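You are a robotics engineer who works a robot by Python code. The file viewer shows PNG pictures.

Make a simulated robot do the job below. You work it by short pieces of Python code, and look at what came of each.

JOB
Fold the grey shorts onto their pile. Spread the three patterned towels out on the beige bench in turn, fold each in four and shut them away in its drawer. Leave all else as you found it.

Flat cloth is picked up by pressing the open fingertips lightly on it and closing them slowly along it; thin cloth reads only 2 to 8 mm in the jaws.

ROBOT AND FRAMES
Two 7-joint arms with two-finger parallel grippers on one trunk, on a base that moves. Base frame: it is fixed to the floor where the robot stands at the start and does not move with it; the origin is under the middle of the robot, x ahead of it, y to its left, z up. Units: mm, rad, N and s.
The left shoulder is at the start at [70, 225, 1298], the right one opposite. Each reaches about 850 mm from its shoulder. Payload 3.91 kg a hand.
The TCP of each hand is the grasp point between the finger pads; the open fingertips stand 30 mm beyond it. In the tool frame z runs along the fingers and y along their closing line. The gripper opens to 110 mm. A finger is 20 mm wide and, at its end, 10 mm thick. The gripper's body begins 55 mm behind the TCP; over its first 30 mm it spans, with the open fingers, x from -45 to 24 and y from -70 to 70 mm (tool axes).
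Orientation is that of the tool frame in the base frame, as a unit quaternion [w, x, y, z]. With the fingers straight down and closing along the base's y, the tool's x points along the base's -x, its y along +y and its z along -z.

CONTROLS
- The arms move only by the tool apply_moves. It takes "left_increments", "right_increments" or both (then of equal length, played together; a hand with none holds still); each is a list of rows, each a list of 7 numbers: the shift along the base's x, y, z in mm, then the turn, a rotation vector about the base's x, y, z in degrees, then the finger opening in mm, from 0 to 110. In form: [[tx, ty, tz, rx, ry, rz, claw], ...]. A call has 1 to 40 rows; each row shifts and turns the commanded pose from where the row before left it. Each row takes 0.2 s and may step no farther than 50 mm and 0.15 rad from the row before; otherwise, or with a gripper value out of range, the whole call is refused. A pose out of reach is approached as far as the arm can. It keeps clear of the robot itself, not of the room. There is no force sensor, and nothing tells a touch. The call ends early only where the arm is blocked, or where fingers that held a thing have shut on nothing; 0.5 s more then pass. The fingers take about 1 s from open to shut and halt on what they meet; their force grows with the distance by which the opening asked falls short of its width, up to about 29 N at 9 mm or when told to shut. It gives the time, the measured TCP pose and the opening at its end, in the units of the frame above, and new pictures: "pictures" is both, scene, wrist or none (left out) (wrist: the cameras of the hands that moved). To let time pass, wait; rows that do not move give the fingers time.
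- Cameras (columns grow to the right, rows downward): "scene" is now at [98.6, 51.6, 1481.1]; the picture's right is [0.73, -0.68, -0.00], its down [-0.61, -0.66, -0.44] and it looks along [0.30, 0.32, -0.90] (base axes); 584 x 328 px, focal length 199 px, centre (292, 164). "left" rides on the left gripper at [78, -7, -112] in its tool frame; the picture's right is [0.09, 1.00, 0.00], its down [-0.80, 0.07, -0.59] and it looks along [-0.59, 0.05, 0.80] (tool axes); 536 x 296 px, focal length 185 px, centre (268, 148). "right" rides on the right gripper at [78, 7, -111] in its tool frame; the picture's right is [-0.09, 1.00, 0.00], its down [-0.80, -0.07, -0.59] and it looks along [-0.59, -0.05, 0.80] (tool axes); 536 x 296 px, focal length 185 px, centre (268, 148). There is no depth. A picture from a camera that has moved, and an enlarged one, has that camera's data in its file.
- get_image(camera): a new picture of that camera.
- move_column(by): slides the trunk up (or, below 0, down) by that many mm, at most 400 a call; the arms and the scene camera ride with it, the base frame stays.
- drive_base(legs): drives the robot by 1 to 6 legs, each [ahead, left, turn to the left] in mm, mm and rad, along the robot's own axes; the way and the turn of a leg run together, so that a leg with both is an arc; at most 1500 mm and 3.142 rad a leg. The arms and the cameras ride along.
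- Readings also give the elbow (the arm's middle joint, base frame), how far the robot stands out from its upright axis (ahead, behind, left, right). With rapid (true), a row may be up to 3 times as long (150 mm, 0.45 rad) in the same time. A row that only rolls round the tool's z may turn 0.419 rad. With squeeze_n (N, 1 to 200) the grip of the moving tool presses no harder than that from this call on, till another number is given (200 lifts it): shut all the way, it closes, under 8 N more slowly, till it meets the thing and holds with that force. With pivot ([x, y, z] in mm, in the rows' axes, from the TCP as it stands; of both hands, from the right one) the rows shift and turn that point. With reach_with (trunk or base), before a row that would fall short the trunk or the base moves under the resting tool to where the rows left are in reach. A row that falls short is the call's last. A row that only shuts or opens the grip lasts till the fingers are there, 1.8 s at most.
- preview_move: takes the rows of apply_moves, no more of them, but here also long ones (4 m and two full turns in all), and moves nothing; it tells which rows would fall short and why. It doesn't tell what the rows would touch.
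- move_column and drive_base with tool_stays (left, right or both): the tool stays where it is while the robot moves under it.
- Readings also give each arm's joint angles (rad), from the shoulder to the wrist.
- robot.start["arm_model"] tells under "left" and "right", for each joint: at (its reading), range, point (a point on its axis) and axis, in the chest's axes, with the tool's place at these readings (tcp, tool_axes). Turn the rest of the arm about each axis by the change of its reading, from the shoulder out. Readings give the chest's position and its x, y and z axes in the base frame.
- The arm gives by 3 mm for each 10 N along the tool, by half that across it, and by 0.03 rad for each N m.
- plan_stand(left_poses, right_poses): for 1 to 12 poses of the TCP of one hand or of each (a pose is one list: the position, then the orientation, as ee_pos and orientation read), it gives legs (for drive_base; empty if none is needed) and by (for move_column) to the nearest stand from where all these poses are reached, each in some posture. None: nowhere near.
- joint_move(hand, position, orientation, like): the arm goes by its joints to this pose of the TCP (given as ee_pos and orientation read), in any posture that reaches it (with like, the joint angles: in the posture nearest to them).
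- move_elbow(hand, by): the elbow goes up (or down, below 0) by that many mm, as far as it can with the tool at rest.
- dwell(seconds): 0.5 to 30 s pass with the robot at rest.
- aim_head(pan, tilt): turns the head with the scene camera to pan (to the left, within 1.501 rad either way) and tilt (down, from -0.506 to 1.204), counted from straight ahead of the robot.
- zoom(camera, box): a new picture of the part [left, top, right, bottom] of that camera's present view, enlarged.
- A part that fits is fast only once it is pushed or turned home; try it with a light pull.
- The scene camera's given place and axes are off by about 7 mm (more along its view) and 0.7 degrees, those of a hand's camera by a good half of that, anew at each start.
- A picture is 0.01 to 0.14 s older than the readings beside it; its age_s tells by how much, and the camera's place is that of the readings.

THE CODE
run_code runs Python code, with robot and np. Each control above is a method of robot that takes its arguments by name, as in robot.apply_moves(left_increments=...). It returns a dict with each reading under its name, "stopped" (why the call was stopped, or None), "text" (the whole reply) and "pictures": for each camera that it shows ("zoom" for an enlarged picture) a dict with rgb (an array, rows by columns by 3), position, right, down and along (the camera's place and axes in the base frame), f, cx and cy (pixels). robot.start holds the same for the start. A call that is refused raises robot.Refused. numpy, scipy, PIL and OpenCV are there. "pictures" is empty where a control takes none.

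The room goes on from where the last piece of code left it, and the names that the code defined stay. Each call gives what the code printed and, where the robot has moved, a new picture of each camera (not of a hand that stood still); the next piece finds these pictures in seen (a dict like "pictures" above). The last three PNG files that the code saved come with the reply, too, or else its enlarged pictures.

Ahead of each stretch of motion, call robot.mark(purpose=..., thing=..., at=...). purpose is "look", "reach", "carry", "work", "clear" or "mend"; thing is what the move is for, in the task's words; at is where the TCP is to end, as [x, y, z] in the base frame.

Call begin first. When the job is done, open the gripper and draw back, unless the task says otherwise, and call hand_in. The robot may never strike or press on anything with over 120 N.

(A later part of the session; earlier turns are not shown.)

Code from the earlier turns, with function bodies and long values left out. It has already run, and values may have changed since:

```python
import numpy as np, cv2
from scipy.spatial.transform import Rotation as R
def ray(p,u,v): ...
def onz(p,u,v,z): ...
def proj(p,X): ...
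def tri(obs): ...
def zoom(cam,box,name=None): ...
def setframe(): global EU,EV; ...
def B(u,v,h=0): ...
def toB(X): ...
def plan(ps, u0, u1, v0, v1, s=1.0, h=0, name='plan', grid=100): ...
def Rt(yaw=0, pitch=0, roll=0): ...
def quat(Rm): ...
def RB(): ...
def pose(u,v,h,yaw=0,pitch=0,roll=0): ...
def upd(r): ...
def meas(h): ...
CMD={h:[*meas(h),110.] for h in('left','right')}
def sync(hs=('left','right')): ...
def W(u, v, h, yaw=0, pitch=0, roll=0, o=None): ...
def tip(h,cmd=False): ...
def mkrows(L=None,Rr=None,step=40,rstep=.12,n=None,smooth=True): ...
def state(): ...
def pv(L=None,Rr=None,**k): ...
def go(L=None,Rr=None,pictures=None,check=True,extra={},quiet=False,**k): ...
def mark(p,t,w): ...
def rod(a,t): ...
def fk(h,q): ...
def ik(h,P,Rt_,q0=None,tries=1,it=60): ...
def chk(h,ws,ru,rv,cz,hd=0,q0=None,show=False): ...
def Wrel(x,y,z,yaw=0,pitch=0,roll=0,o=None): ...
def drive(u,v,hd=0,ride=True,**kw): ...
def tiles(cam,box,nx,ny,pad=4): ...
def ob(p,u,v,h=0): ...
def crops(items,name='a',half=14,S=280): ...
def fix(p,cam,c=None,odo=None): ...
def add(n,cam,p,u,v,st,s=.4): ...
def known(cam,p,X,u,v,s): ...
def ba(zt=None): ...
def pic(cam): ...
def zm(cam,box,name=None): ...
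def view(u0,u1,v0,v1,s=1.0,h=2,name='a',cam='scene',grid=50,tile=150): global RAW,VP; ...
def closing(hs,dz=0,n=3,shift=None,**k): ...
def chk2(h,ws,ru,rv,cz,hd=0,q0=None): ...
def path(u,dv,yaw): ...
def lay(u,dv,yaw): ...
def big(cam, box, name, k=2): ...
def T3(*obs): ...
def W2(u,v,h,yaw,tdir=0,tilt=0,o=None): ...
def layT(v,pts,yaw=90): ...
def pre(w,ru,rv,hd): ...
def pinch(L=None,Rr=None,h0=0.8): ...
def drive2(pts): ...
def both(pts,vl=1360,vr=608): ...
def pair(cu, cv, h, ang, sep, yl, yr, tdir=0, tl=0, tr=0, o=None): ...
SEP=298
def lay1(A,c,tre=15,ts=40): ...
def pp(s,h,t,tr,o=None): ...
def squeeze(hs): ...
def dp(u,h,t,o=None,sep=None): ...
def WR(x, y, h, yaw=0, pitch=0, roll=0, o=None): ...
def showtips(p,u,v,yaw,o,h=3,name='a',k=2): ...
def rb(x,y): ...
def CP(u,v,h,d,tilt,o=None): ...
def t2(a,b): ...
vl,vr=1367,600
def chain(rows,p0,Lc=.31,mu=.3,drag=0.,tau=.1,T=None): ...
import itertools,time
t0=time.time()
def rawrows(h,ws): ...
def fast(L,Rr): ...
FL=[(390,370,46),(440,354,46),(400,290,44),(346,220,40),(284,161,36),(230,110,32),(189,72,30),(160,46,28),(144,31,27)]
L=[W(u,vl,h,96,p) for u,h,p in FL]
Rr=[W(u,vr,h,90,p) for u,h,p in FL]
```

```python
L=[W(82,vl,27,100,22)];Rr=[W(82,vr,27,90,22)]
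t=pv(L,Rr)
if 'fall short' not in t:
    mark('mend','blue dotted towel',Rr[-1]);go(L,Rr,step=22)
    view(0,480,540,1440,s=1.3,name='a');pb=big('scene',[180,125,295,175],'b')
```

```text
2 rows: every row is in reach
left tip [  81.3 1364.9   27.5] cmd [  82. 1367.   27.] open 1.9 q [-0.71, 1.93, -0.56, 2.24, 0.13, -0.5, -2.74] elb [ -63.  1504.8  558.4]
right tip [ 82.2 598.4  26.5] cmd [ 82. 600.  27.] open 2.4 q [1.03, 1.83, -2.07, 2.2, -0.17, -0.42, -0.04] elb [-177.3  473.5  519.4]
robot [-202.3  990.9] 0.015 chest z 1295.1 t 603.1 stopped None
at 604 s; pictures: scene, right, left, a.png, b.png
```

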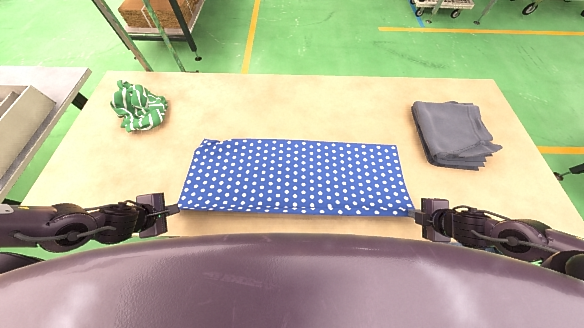

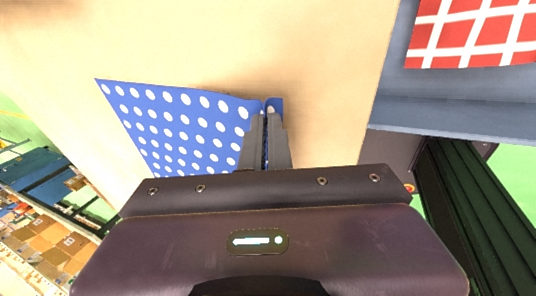

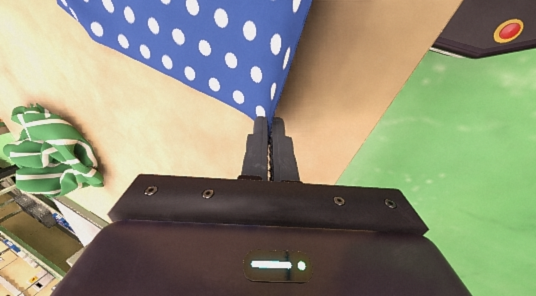

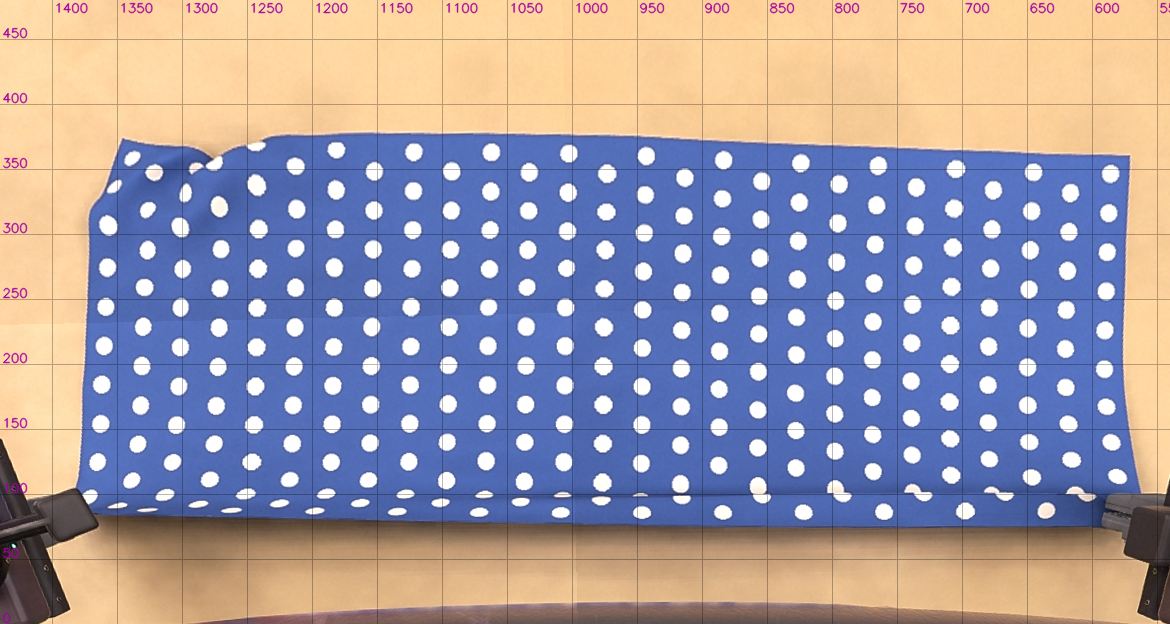

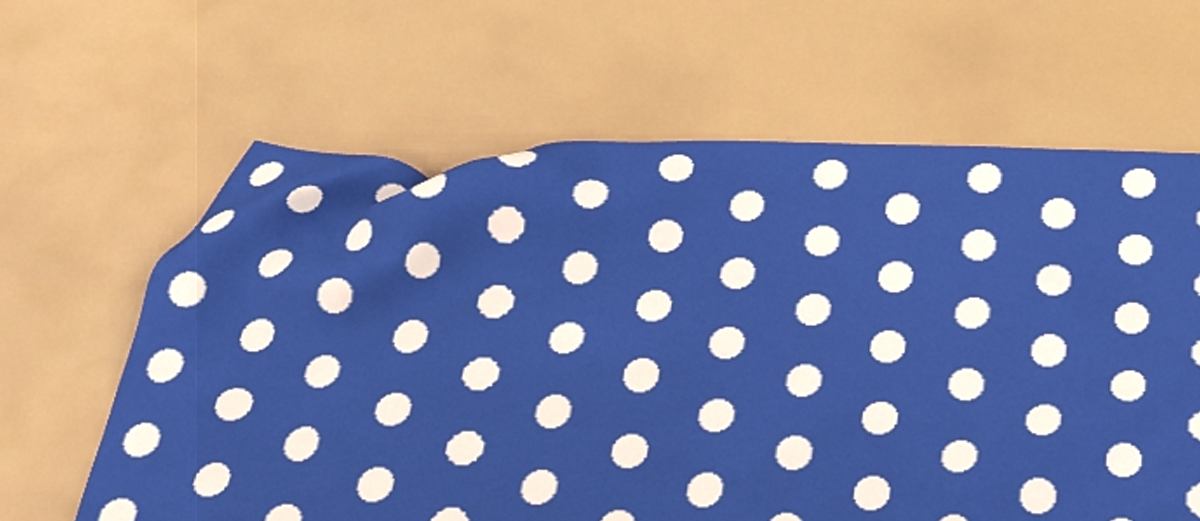

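```python
L=[W(80,vl,17,100,24),W(75,vl,9,100,24)];Rr=[W(83,vr,18,90,22),W(74,vr,10,90,20)]
mark('work','blue dotted towel',Rr[-1]);go(L,Rr,step=9,quiet=True)
L=[W(73,vl+2,9,100,24,0,16),W(62,vl+30,14,103,20,0,42),W(70,vl+34,80,112,12,0,44)]
Rr=[W(71,vr,10,90,20,0,14),W(57,vr,17,90,18,0,40),W(52,vr,80,95,12,0,44)]
mark('clear','blue dotted towel',Rr[-1]);go(L,Rr,n=[3,3,3])
view(0,430,540,1440,s=1.3,name='a');
```

```text
left tip [  70.1 1399.9   80.4] cmd [  70. 1401.   80.] open 44.9 q [-0.51, 2.25, -0.66, 2.3, -0.06, -0.23, -2.24] elb [ -36.  1460.7  646.4]
right tip [ 52.4 599.9  78.9] cmd [ 52. 600.  80.] open 44.4 q [1.1, 1.97, -1.84, 2.34, -0.68, -0.37, 0.08] elb [-213.2  483.6  538.4]
robot [-202.3  990.9] 0.015 chest z 1295.7 t 608.0 stopped None
at 608 s; pictures: scene, right, left, a.png
```

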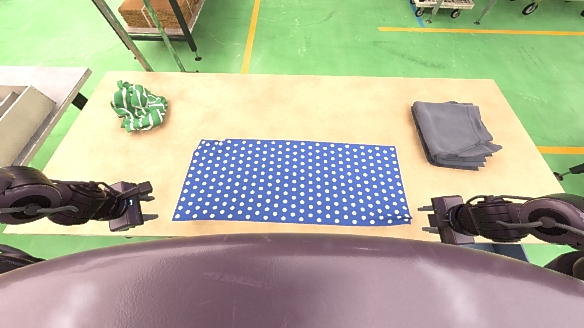

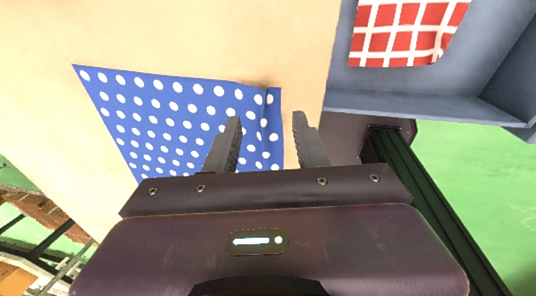

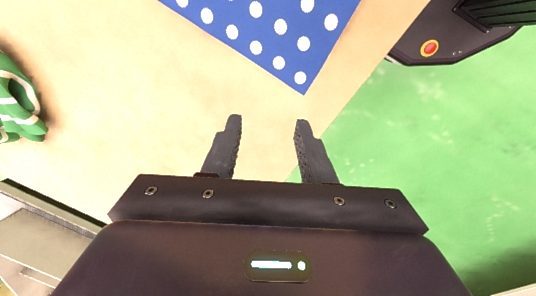

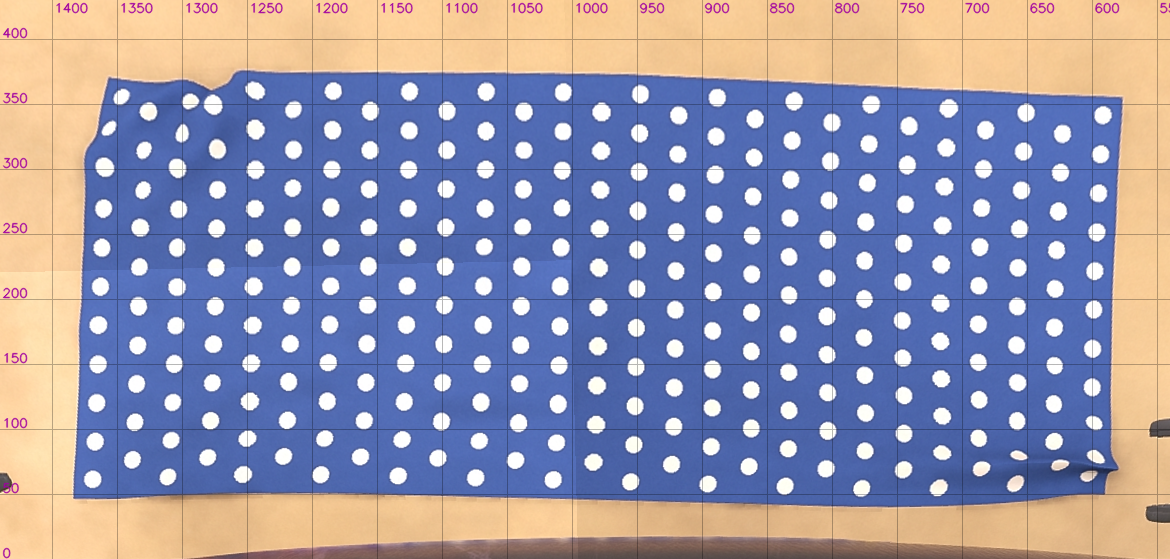

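```python
def lay1(A,c,m,tre=15,ts=41,a0=0,top=412):
    e=np.array([-np.sin(np.radians(A)),np.cos(np.radians(A))]);s0=np.array(c,float)-195*e;q=s0-15*e;m=np.array(m,float)
    a=m+(q-m)*.2;b=m+(q-m)*.55
    P1=[pair(m[0]+6,m[1],70,a0,SEP,180,180,0,6,2),pair(a[0],a[1],210,A*.14,SEP,180,180,-10,16,8),pair(b[0],b[1],350,A*.56,SEP,180,180,-25,30,22),pair(q[0],q[1],top,A,SEP,180,180,A-90,ts,30)]
    P2=[]
    for s,h,t,tr in((40,366,39,30),(112,300,35,28),(205,198,30,25),(305,95,26,20),(372,34,24,15),(392,10,24,14)):
        q=s0+s*e;P2.append(pair(q[0],q[1],h,A,SEP,180,180,A-90,t,tr))
    return P1,P2,s0,e
SEP=298;A=52;P1,P2,s0,e=lay1(A,(298,945),(210,981),a0=-1.3)
L=[W(220,1220,90,145,6,0,40),W(353,990,40,177,3,0,40)]
Rr=[W(62,790,80,135,4,0,40),W(61,974,40,178.7,0,0,40)]
t=pv(L+[W(359,977.5,1,178.7,2,0,40)]+[p[0] for p in P1],Rr+[W(61,984.5,1,178.7,0,0,40)]+[p[1] for p in P1])
if 'fall short' not in t:
    mark('reach','blue dotted towel',W(61,984.5,1,180));go(L,Rr,quiet=True)
    pinch(L=(358,978,178.7,40,2),Rr=(60,984.5,178.7,40),h0=0.9)
    view(0,430,540,1440,s=1.3,name='a');
```

```text
32 rows: left hand would fall short: row 7, 8, 9, 10, 11, 12, 13, 14, 15 (row 7: joint 1, 2 at its end (1 is at the shoulder); short by 18.0 mm and 0.035 rad; another posture of the arm reaches the last pose; with reach_with the robot looks for a place from which the rows are in reach)
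at 608 s; pictures: scene
```

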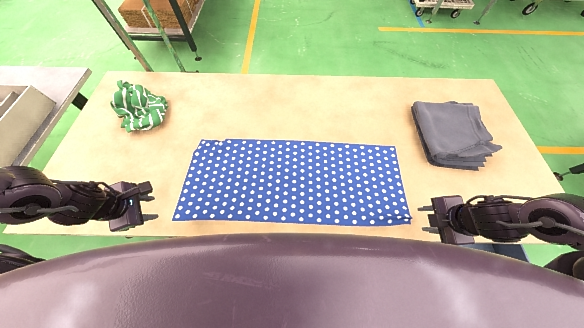

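```python
fin=[W(353,990,40,177,3,0,40),W(359,977.5,1,178.7,2,0,40)]
for nm,w in(('fwd',[W(280,1340,100,135,6,0,40)]),('fwd-up',[W(260,1330,190,140,6,0,40)]),('left pitch',[W(240,1330,100,150,0,-15,40)]),('roll',[W(230,1300,110,150,0,20,40)]),('neg pitch',[W(180,1330,110,150,-15,0,40)]),('far',[W(380,1330,110,150,10,0,40)])):
    print(nm,end=' ');pv(w+fin,None)
```

```text
fwd 18 rows: left hand would fall short: row 9, 10, 11, 12, 13, 14, 15, 16, 17, 18 (row 9: joint 1, 2 at its end (1 is at the shoulder); short by 13.0 mm and 0.017 rad; another posture of the arm reaches the last pose; with reach_with the robot looks for a place from which the rows are in reach)
fwd-up 20 rows: left hand would fall short: row 12, 13, 14, 15, 16, 17, 18, 19, 20 (row 12: joint 1, 2 at its end (1 is at the shoulder); short by 27.0 mm and 0.035 rad; another posture of the arm reaches the last pose; with reach_with the robot looks for a place from which the rows are in reach)
left pitch 19 rows: left hand would fall short: row 11, 12, 13, 14, 15, 16, 17, 18, 19 (row 11: joint 1, 2 at its end (1 is at the shoulder); short by 19.0 mm and 0.017 rad; another posture of the arm reaches the last pose; with reach_with the robot looks for a place from which the rows are in reach)
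roll 18 rows: left hand would fall short: row 7, 8, 9, 10, 11, 12, 13, 14, 15, 16, 17, 18 (row 7: joint 1, 2 at its end (1 is at the shoulder); short by 6.0 mm and 0.017 rad; another posture of the arm reaches the last pose; with reach_with the robot looks for a place from which the rows are in reach)
neg pitch 20 rows: left hand would fall short: row 11, 12, 13, 14, 15, 16, 17, 18, 19, 20 (row 11: joint 1, 2 at its end (1 is at the shoulder); short by 36.0 mm and 0.035 rad; another posture of the arm reaches the last pose; with reach_with the robot looks for a place from which the rows are in reach)
far 22 rows: left hand would fall short: row 11, 12, 13, 14, 15, 16, 17, 18, 19, 20, 21, 22 (row 11: joint 1, 2 at its end (1 is at the shoulder); short by 11.0 mm and 0.035 rad; another posture of the arm reaches the last pose; with reach_with the robot looks for a place from which the rows are in reach)
at 608 s; pictures: scene
```

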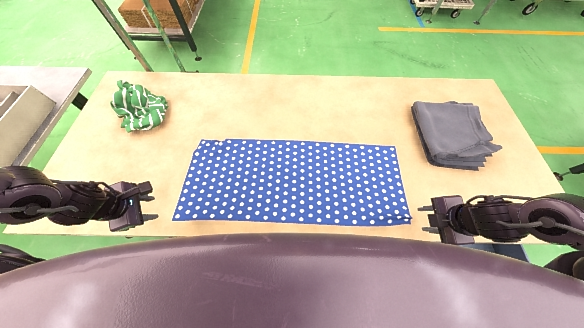

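```python
w=W(345,992,75,177,3,0,40);qq=R.from_matrix(w[1]).as_quat()
mark('reach','blue dotted towel',W(358,978,1,179))
r=upd(robot.joint_move(hand='left',position=[float(a) for a in w[0]],orientation=[float(qq[3]),float(qq[0]),float(qq[1]),float(qq[2])],like=[1.45,0.05,-1.8,1.0,-1.2,-0.1,-0.8]));sync(['left']);state()
print(r['text'][:300])
L=[W(352,986,55,178,3,0,40),W(357,979,30,178.7,2,0,40)]
Rr=[W(62,790,80,135,4,0,40),W(61,976,36,178.7,0,0,40)]
t=pv(L+[W(359,977.5,1,178.7,2,0,40)]+[p[0] for p in P1],Rr+[W(61,984.5,1,178.7,0,0,40)]+[p[1] for p in P1])
```

```text
left tip [344.3 992.1  74.6] cmd [344.3 992.1  74.6] open 44.9 q [1.38, 0.05, -1.72, 1.02, -1.3, -0.12, -0.67] elb [ 161.4 1218.4  438.4]
right tip [ 52.2 598.9  78.7] cmd [ 52. 600.  80.] open 44.4 q [1.1, 1.98, -1.85, 2.35, -0.68, -0.37, 0.08] elb [-215.1  483.9  538.4]
robot [-202.3  990.9] 0.015 chest z 1295.6 t 613.5 stopped None
time: 613.5
left_ee_pos: [672.5, 997.9, 903.2]
left_orientation: [-0.004, 0.998, 0.056, 0.026]
left_opening: 44.9
left_joint angles: [1.384, 0.049, -1.724, 1.021, -1.304, -0.12, -0.667]
left_elbow: [456.0, 1191.0, 1237.0]
right_ee_pos: [445.4, 560.9, 906.7]
right_orientation: [-0.076, 0.786, -0.61, 
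31 rows: every row is in reach
at 614 s; pictures: scene, left
```

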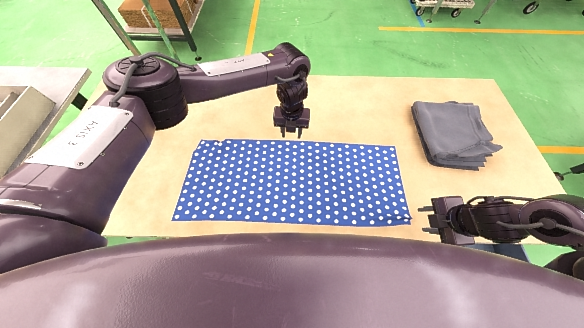

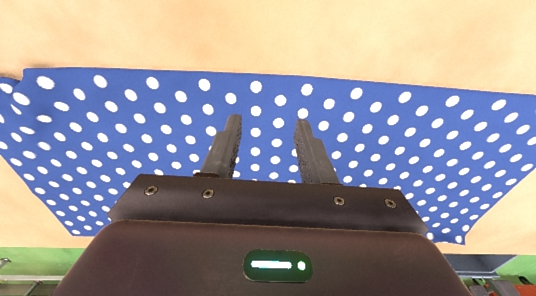

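```python
mark('reach','blue dotted towel',W(61,984.5,1,180));go(L,Rr,quiet=True)
pinch(L=(357,978,178.7,40,2),Rr=(60,984.5,178.7,40),h0=0.9)
view(0,430,540,1440,s=1.3,name='a');
```

```text
left tip [358.5 977.2   3.1] cmd [357.  978.    1.2] open 2.6 q [1.26, -0.17, -1.82, 0.59, -1.18, -0.04, -0.81] elb [ 144.5 1154.4  401.4]
right tip [ 59.6 984.8   2.9] cmd [ 60.  984.5   0.9] open 2.7 q [1.27, 0.19, -2.03, 1.92, -1.17, -0.45, 0.17] elb [156.8 734.5 400.4]
robot [-202.3  990.9] 0.015 chest z 1294.8 t 621.9 stopped None
at 622 s; pictures: scene, right, left, a.png
```

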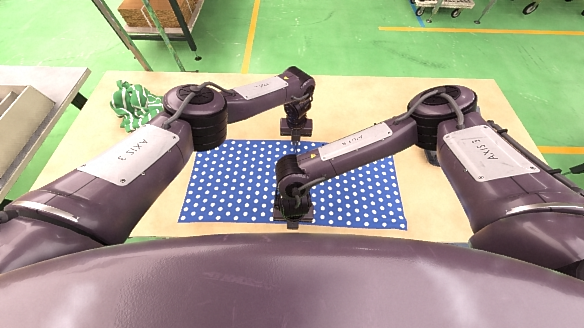

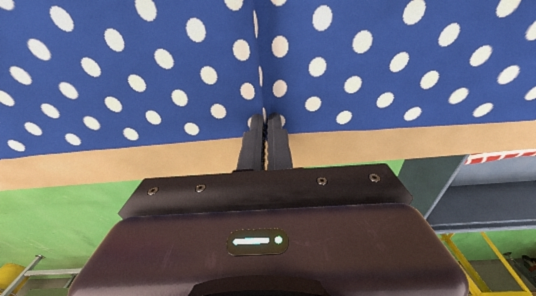

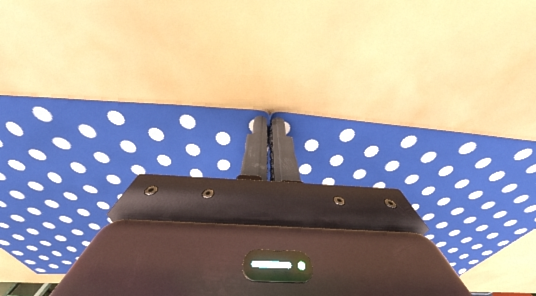

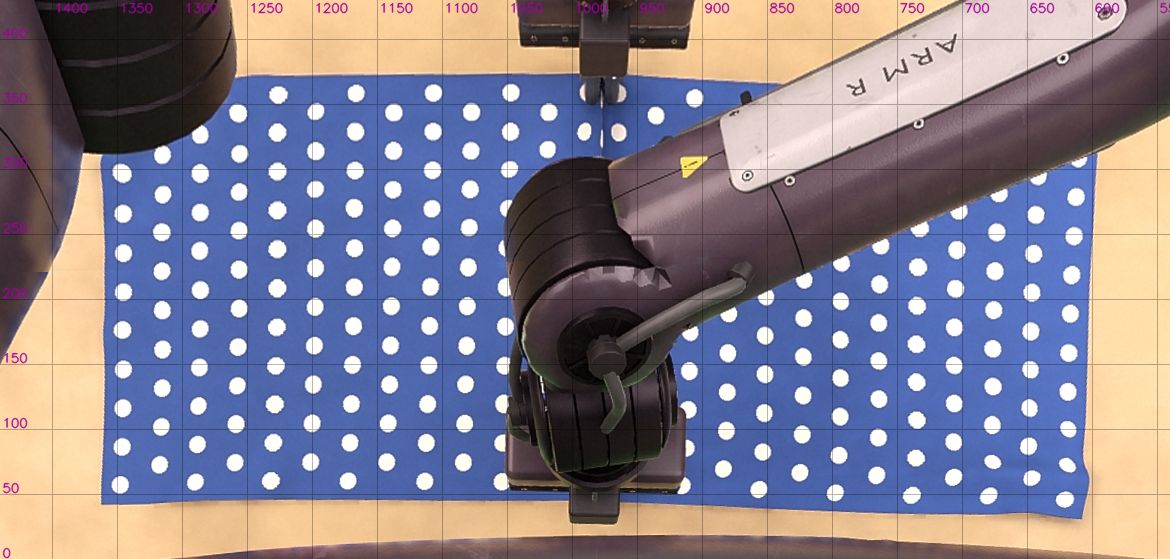

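```python
SEP=298;P1,P2,s0,e=lay1(A,(298,945),(209,981),a0=-1.3,top=416)
t=pv([p[0] for p in P1+P2],[p[1] for p in P1+P2])
if 'fall short' not in t:
    mark('work','blue dotted towel',P1[-1][1]);go([p[0] for p in P1],[p[1] for p in P1],step=36)
    pl=zm('left',[110,20,310,200],'a');pr=zm('right',[130,0,330,130],'b');ps=zm('scene',[280,80,400,150],'c')
```

```text
35 rows: every row is in reach
left tip [556.8 932.1 416.1] cmd [555.2 933.1 416. ] open 2.6 q [1.78, -0.04, -1.38, 0.57, -1.12, -0.01, -0.06] elb [ 159.2 1193.5  563.4]
right tip [372.8 698.3 415.1] cmd [371.7 698.3 416. ] open 2.7 q [2.58, 0.59, -2.39, 1.77, -1.31, 0.22, -1.54] elb [ 24.  614.9 707.4]
robot [-202.3  990.9] 0.015 chest z 1295.6 t 626.9 stopped None
at 629 s; pictures: scene, right, left, a.png, b.png, c.png
```

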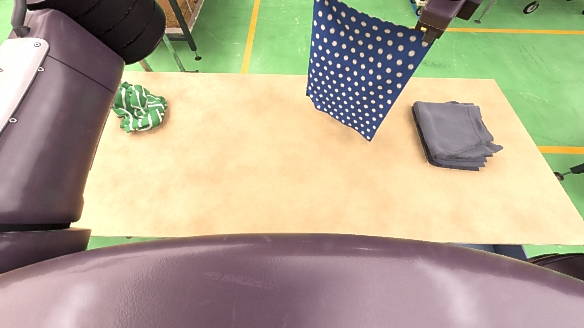

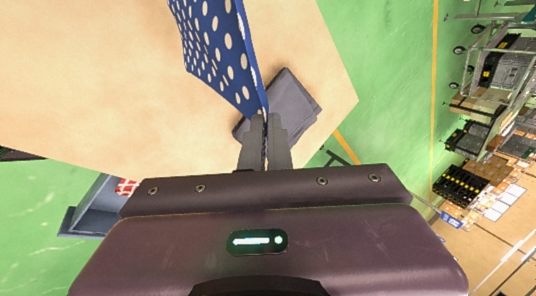

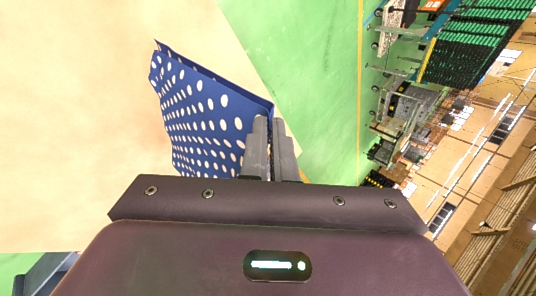

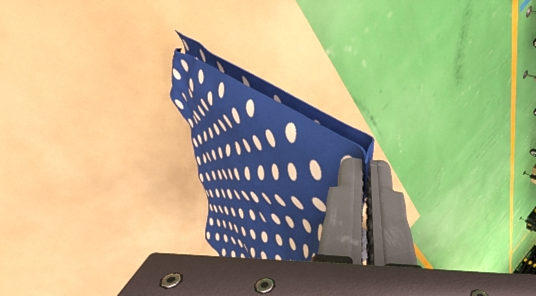

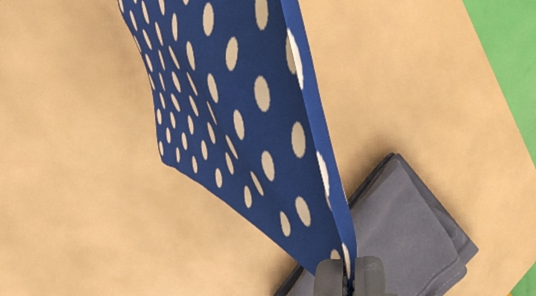

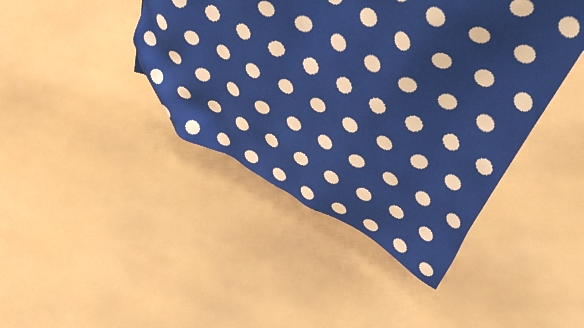

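```python
mark('work','blue dotted towel',P2[-1][1]);go([p[0] for p in P2[:-1]],[p[1] for p in P2[:-1]],step=32)
view(0,620,640,1300,s=1.5,name='a');pl=zm('left',[268,40,518,180],'b')
```

```text
left tip [ 250.6 1171.8   34. ] cmd [ 250.3 1171.4   34. ] open 2.6 q [1.01, 1.05, -1.59, 1.93, -0.7, -0.43, -0.08] elb [   3.3 1471.3  408.4]
right tip [ 66.9 938.3  32.9] cmd [ 66.8 936.6  34. ] open 2.7 q [1.59, -0.12, -2.29, 2.08, -1.16, -0.4, -0.29] elb [169.6 822.6 490.4]
robot [-202.3  990.9] 0.015 chest z 1294.9 t 635.4 stopped None
at 635 s; pictures: scene, right, left, a.png, b.png
```

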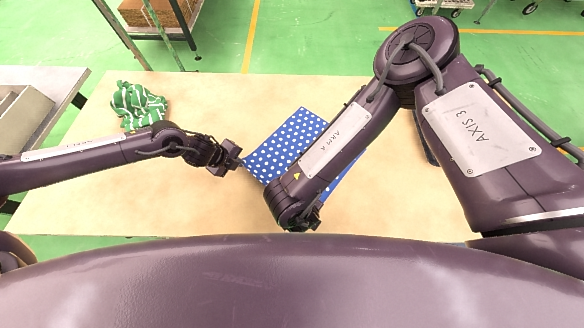

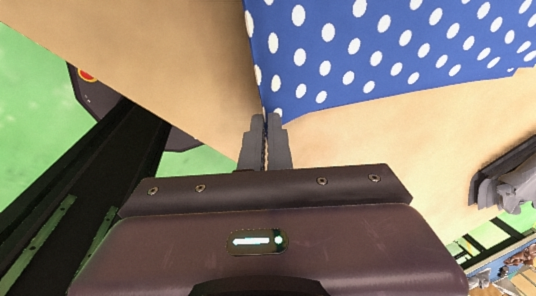

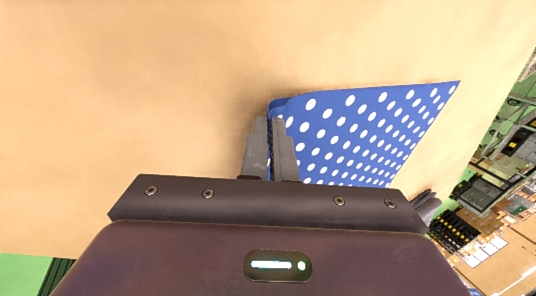

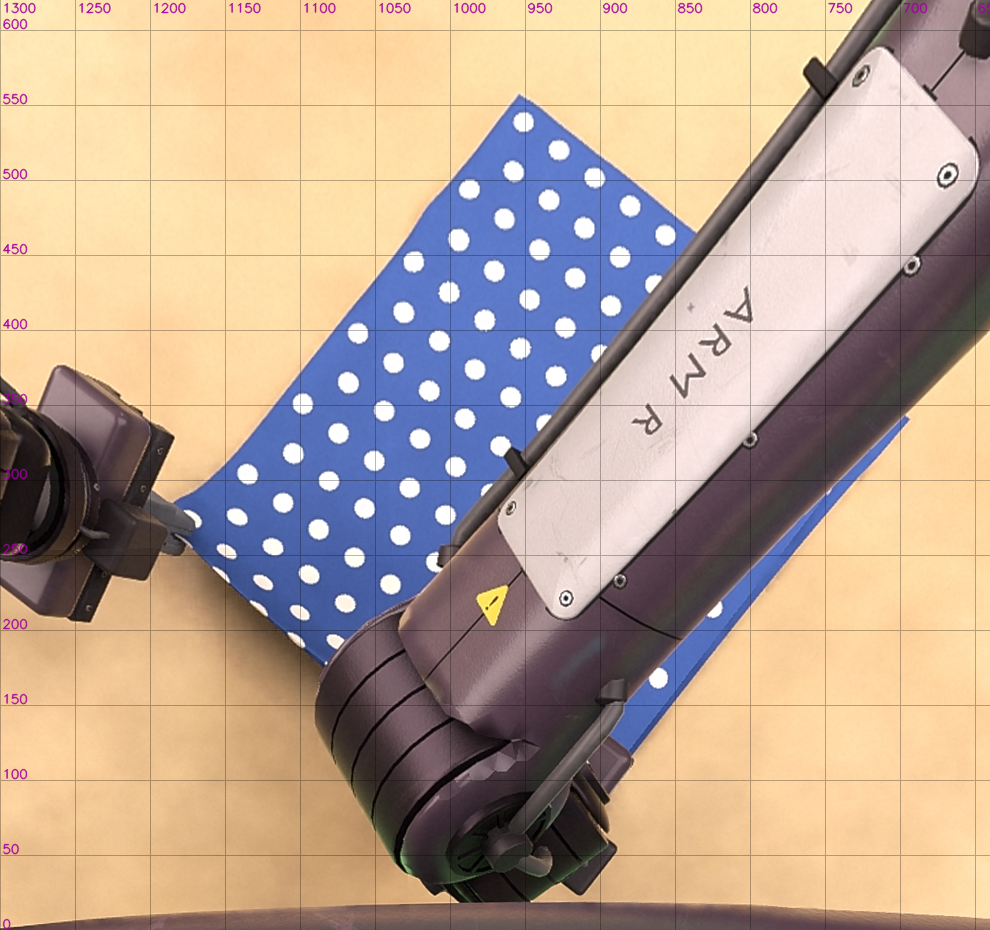

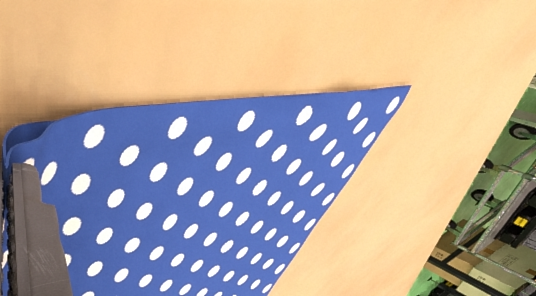

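```python
Pa=[pp(392,10,24,14)]
Pb=[pp(394,10,24,14,16),pp(404,26,22,10,30),pp(398,70,15,6,36)]
L3=W(190,1175,110,-90,0,0,56);R3=W(290,760,120,180,6,0,56)
t=pv([p[0] for p in Pa+Pb]+[L3],[p[1] for p in Pa+Pb]+[R3])
if 'fall short' not in t:
    go([p[0] for p in Pa],[p[1] for p in Pa],step=14,quiet=True)
    mark('clear','blue dotted towel',R3);go([p[0] for p in Pb]+[L3],[p[1] for p in Pb]+[R3],n=[3,2,2,None],rstep=.14)
    view(0,620,640,1300,s=1.5,name='a');
```

```text
16 rows: every row is in reach
left tip [ 190.6 1175.2  110. ] cmd [ 190. 1175.  110.] open 54.6 q [1.41, 0.84, -1.71, 2.01, -1.39, -0.21, 1.14] elb [  75.8 1431.7  460.4]
right tip [290.8 760.2 119.4] cmd [290. 760. 120.] open 54.6 q [1.82, 0.82, -2.19, 1.81, -1.05, -0.03, -0.6] elb [ 89.3 563.3 539.4]
robot [-202.3  990.9] 0.015 chest z 1295.9 t 642.3 stopped None
at 642 s; pictures: scene, right, left, a.png
```

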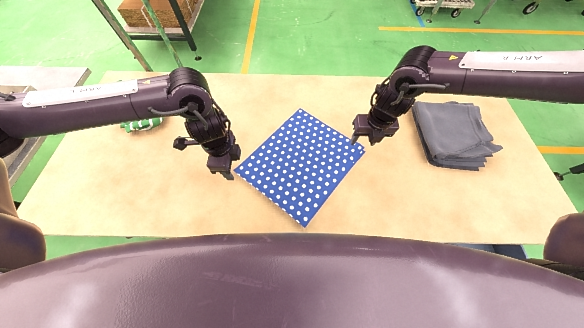

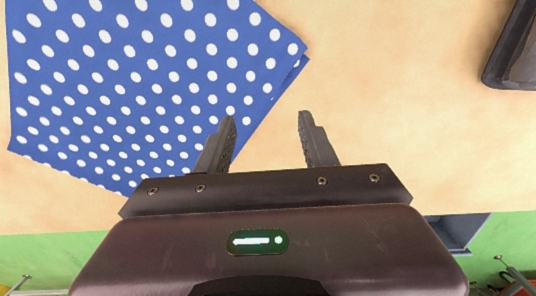

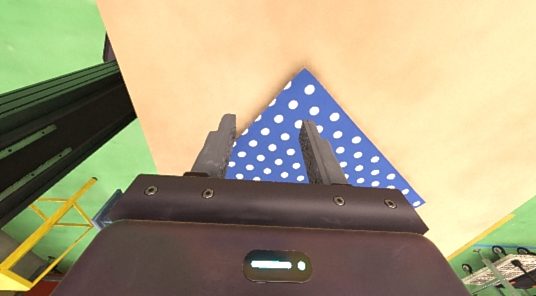

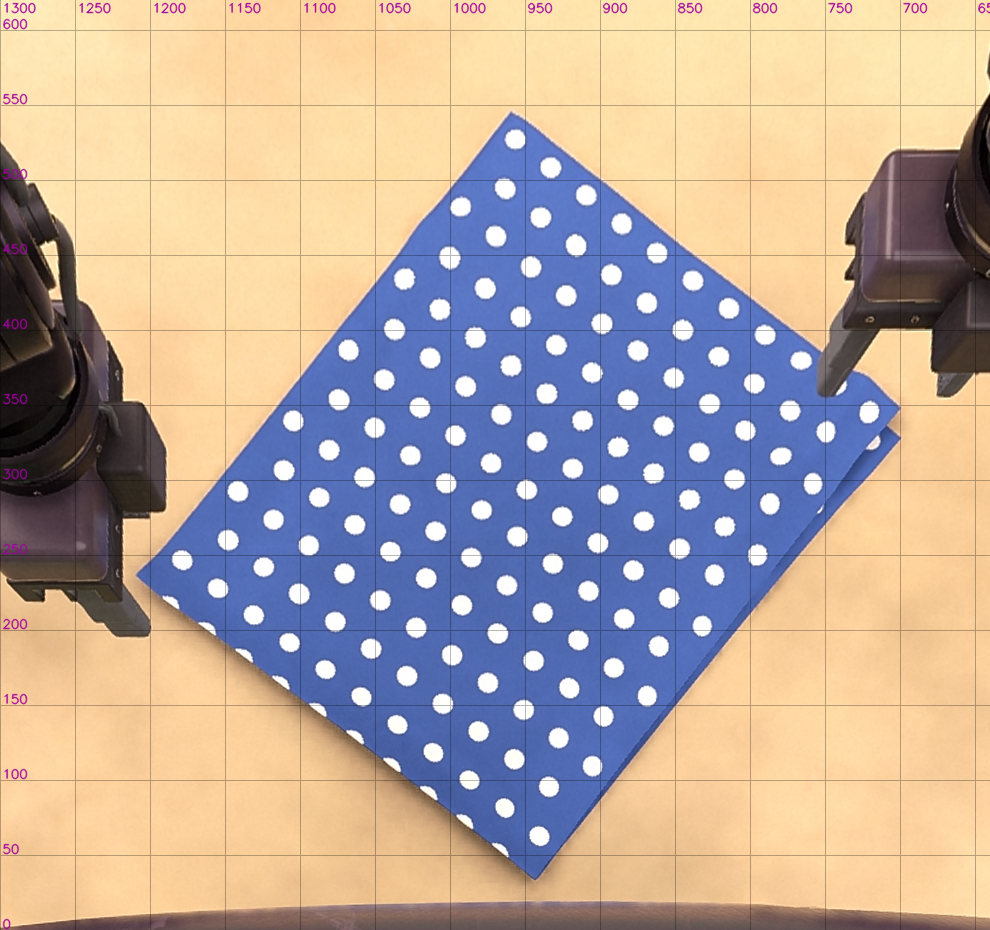

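```python
L=[W2(153,1062,40,-39,0,0,60),W2(152,1062,13,-39,0,0,60),W2(152,1062,2.2,-39,0,0,60)]
Rr=[W2(415,848,40,141,-39,4,60),W2(416,848.5,13,141,-39,4,60),W2(416,848.5,2.4,141,-39,4,60)]
mark('reach','blue dotted towel',Rr[-1]);go(L,Rr,step=[40,27,5],rstep=.14)
squeeze(['left','right'])
pl=zm('left',[148,20,388,152],'a');pr=zm('right',[148,20,388,152],'b')
```

```text
left tip [ 152.6 1062.3    3.5] cmd [ 152.  1062.     2.2] open 59.3 q [1.29, 0.41, -1.94, 1.79, -1.15, -0.36, 2.23] elb [ 134.1 1326.5  411.4]
right tip [417.9 849.4   4. ] cmd [416.  848.5   2.4] open 59.8 q [1.38, 0.13, -2.09, 0.72, -1.04, 0.19, -0.17] elb [166.7 751.1 429.4]
robot [-202.3  990.9] 0.015 chest z 1295.6 t 645.7 stopped None
left tip [ 152.8 1061.6    3.5] cmd [ 152.  1062.     2.2] open 4.1 q [1.29, 0.41, -1.94, 1.79, -1.15, -0.36, 2.23] elb [ 134.1 1326.5  411.4]
right tip [418.2 850.5   4.1] cmd [416.  848.5   2.4] open 5.3 q [1.38, 0.13, -2.08, 0.72, -1.04, 0.19, -0.17] elb [166.5 750.1 429.4]
robot [-202.3  990.9] 0.015 chest z 1295.6 t 652.0 stopped None
at 652 s; pictures: scene, right, left, a.png, b.png
```

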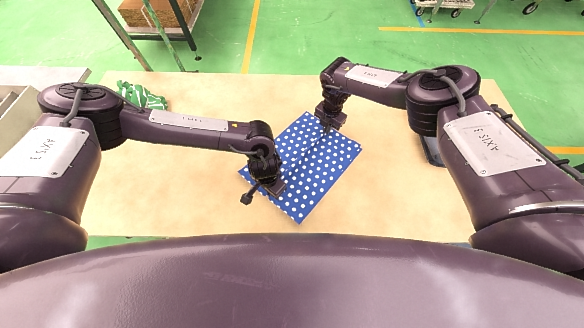

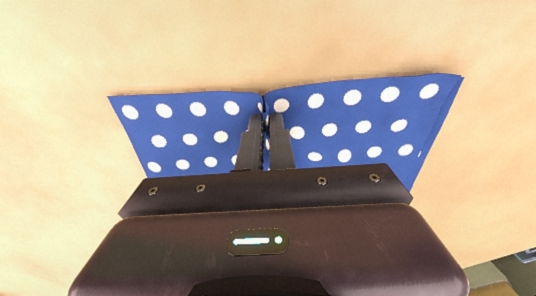

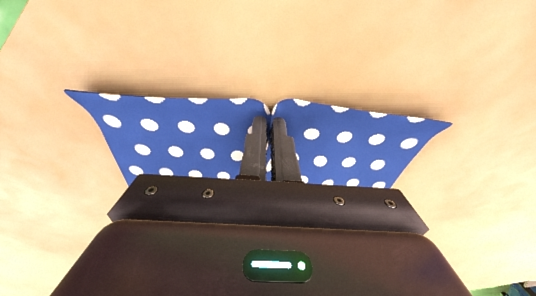

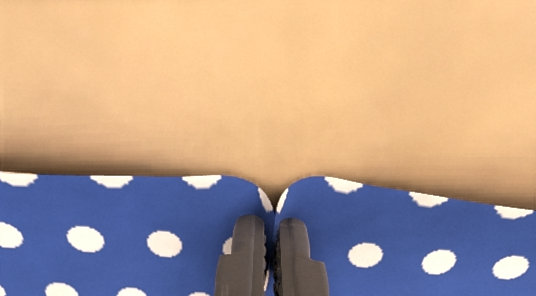

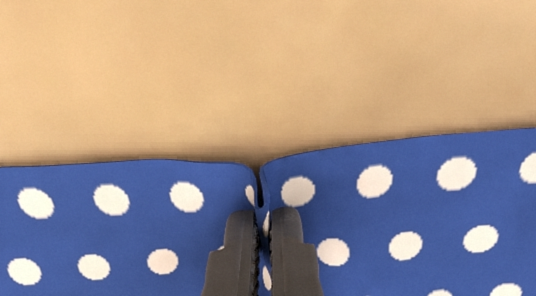

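```python
A2=np.degrees(np.arctan2(1062-848.5,152-416));SEP2=float(np.hypot(1062-848.5,152-416))+1
a=pair(284,955.2,70,A2,SEP2,-180,0,-39,0,4)
mark('work','blue dotted towel',a[1]);go([a[0]],[a[1]],step=20)
pl=zm('left',[68,20,468,240],'a');pr=zm('right',[68,20,468,240],'b');zm('scene',[220,100,420,225],'c');
```

```text
left tip [ 152.6 1062.2   69.8] cmd [ 151.6 1062.3   70. ] open 3.9 q [1.45, 0.44, -1.91, 1.95, -1.25, -0.24, 2.37] elb [ 142.1 1332.3  458.4]
right tip [416.5 847.2  69.3] cmd [416.4 848.1  70. ] open 3.6 q [1.51, 0.24, -2.02, 0.94, -1.15, 0.15, -0.12] elb [169.2 718.2 472.4]
robot [-202.3  990.9] 0.015 chest z 1295.5 t 654.0 stopped None
at 654 s; pictures: scene, right, left, a.png, b.png, c.png
```

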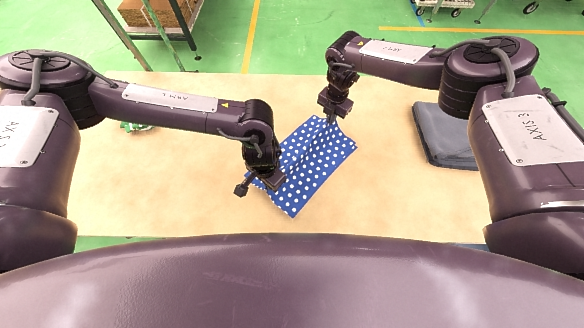

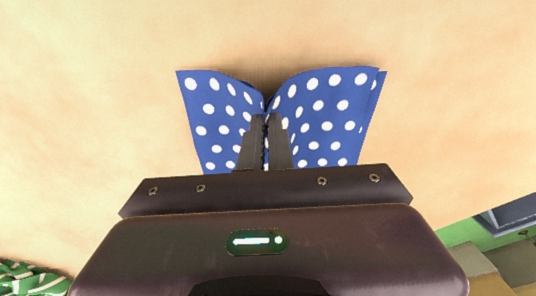

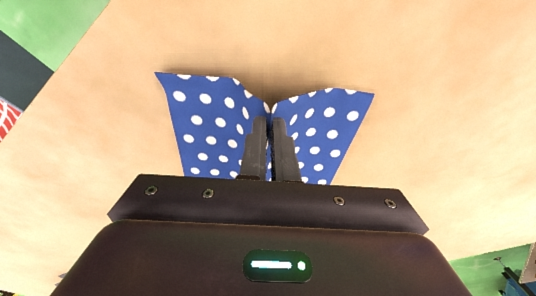

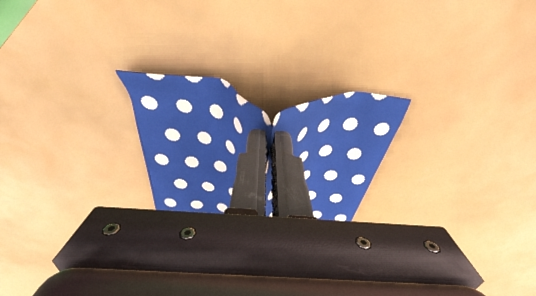

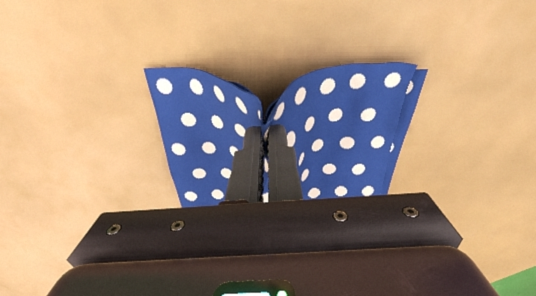

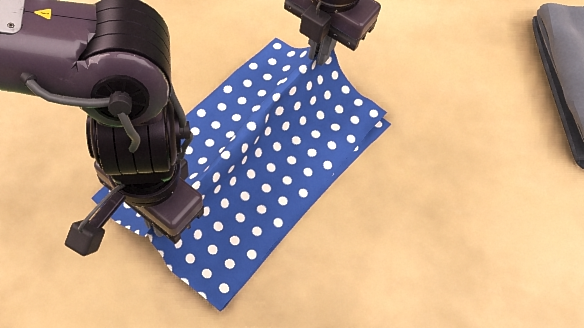

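```python
P=[pair(283,957,135,136,SEP2,-180,0,-39,0,3),pair(275,974,185,115,SEP2,-180,0,0,3,3),pair(262,998,195,90,SEP2,-180,0,0,8,8)]
mark('carry','blue dotted towel',P[-1][1]);go([p[0] for p in P],[p[1] for p in P],step=28)
pl=zm('left',[148,20,388,152],'a');pr=zm('right',[148,20,388,152],'b');ps=big('scene',[200,100,390,200],'c')
```

```text
left tip [ 262.9 1168.3  194.8] cmd [ 262.  1168.3  195. ] open 3.7 q [1.96, 0.72, -2.08, 2.0, -1.18, 0.02, 1.23] elb [  86.9 1407.5  578.4]
right tip [261.9 827.1 194.4] cmd [262.  827.7 195. ] open 3.6 q [1.91, 0.76, -2.01, 2.01, -1.24, 0.0, 1.23] elb [ 97.1 579.2 565.4]
robot [-202.3  990.9] 0.015 chest z 1295.8 t 656.9 stopped None
at 659 s; pictures: scene, right, left, a.png, b.png, c.png
```

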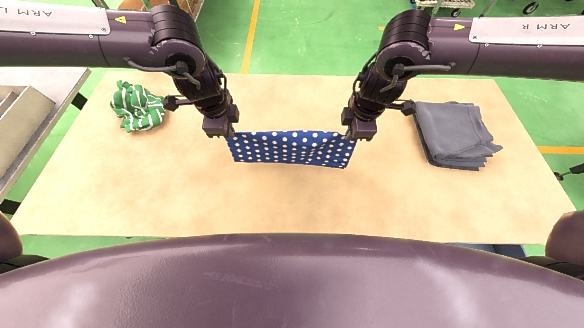

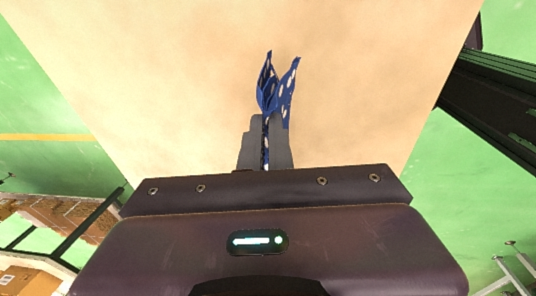

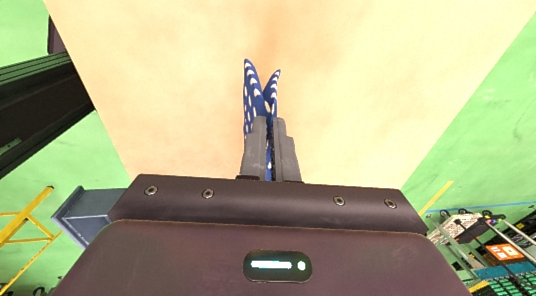

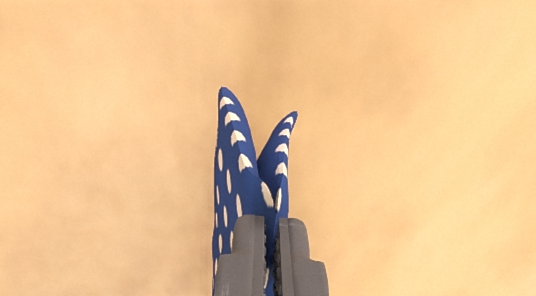

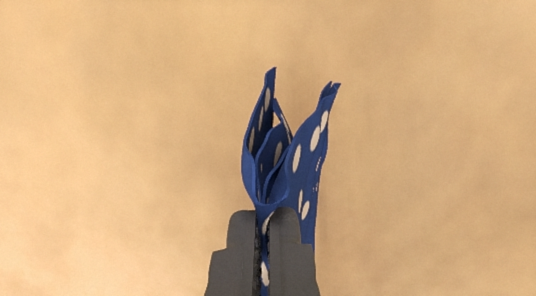

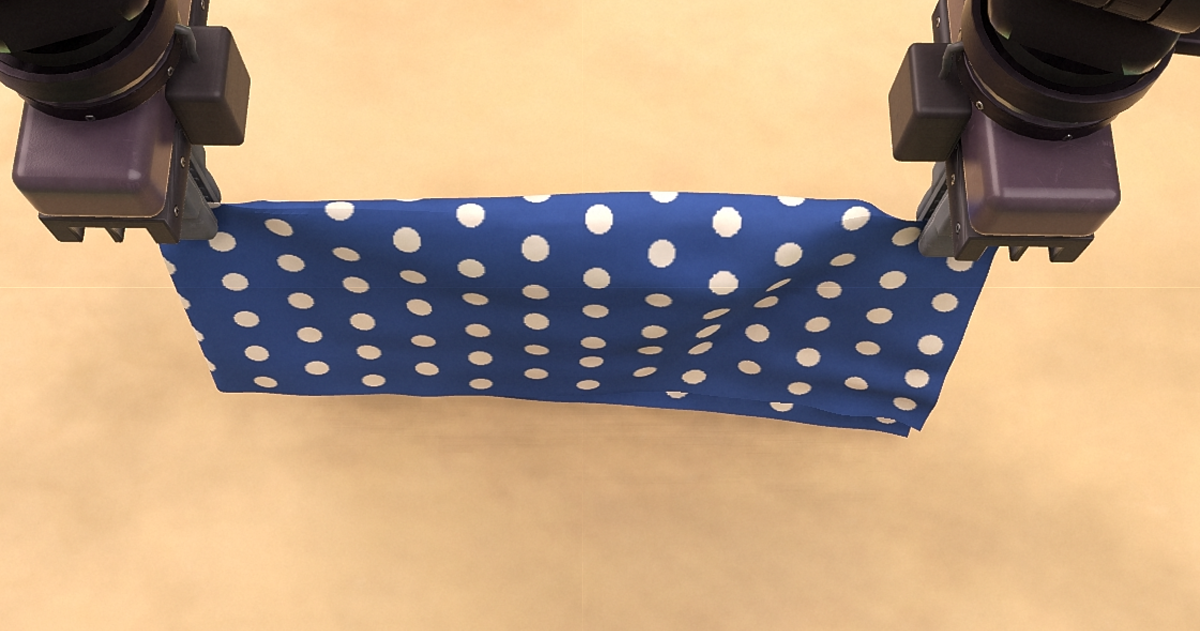

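```python
mark('carry','blue dotted towel',W(-86,232,195,90,8));drive(-550,398,0)
pl=zm('left',[148,20,388,152],'a');pr=zm('right',[148,20,388,152],'b');ps=big('scene',[200,110,390,240],'c')
```

```text
left tip [-73.5 559.8 194.3] cmd [-73.5 559.8 194.3] open 3.7 q [1.96, 0.72, -2.08, 2.0, -1.18, 0.02, 1.23] elb [-247.   799.6  578.4]
right tip [-79.9 219.2 193.9] cmd [-79.9 219.2 193.9] open 3.6 q [1.9, 0.75, -2.01, 2.01, -1.24, 0.0, 1.24] elb [-248.6  -26.7  565.4]
robot [-539.7  391. ] -0.0 chest z 1295.8 t 663.0 stopped None
at 664 s; pictures: scene, right, left, a.png, b.png, c.png
```

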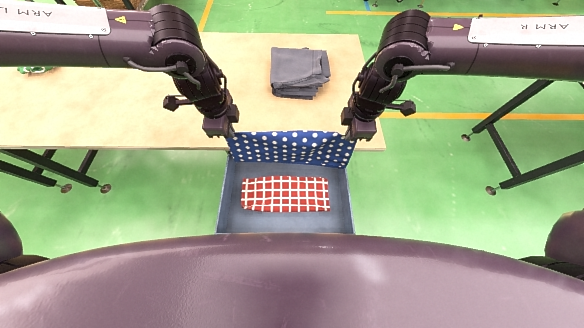

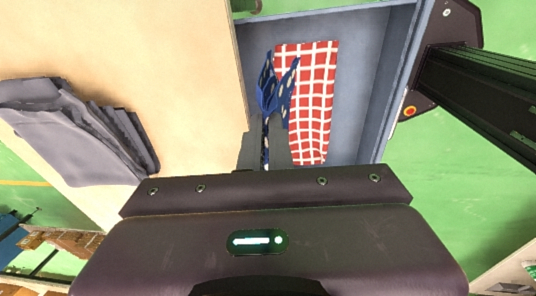

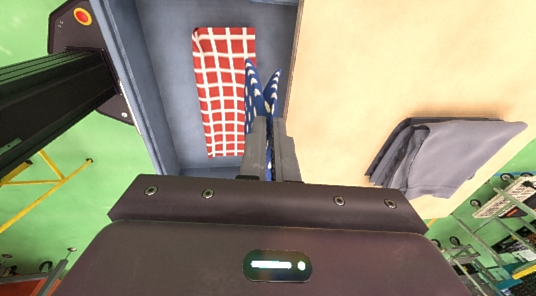

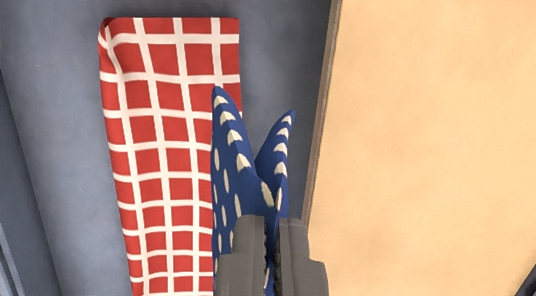

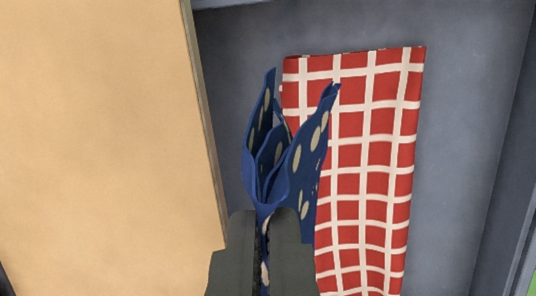

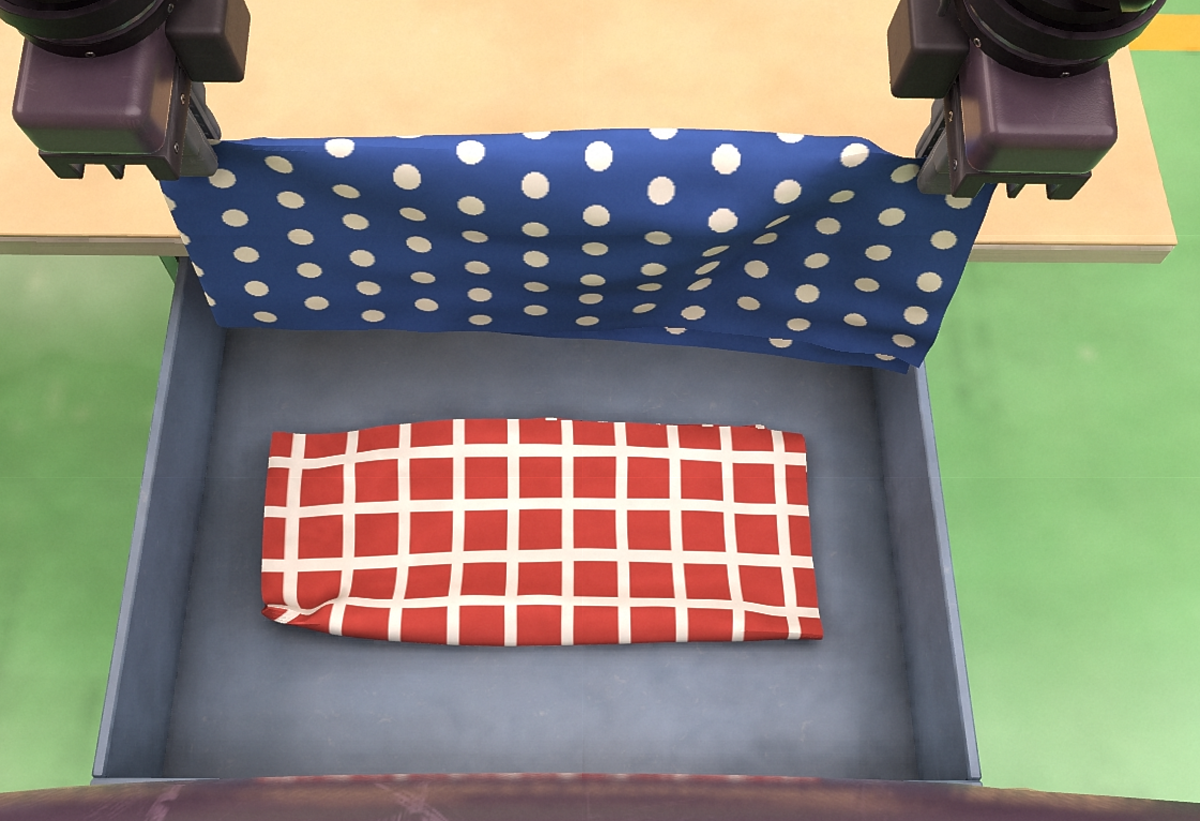

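```python
def dp(u,h,t,o=None,cv=411): return pair(u,cv,h,90,SEP2,-180,0,0,t,t,o)
D=[dp(-58,90,18),dp(-24,5,30),dp(-22,-20,32),dp(-62,-50,32),dp(-118,-96,26),dp(-160,-140,19)]
mark('carry','blue dotted towel',dp(-184,-172,14)[1]);go([a[0] for a in D],[a[1] for a in D],step=[38,36,20,25,28,25])
pl=zm('left',[168,20,428,165],'a');pr=zm('right',[108,20,368,165],'b');big('scene',[200,130,390,245],'c')
```

```text
left tip [-161.6  580.  -139. ] cmd [-160.   581.3 -140. ] open 3.7 q [0.98, 0.69, -2.16, 1.6, -0.29, -0.7, 0.65] elb [-274.5  793.1  354.4]
right tip [-159.8  239.  -139.3] cmd [-160.   240.7 -140. ] open 3.6 q [0.99, 0.58, -2.15, 1.57, -0.36, -0.73, 0.75] elb [-258.9   14.6  345.4]
robot [-539.9  390.7] -0.0 chest z 1296.3 t 668.1 stopped None
at 668 s; pictures: scene, right, left, a.png, b.png, c.png
```

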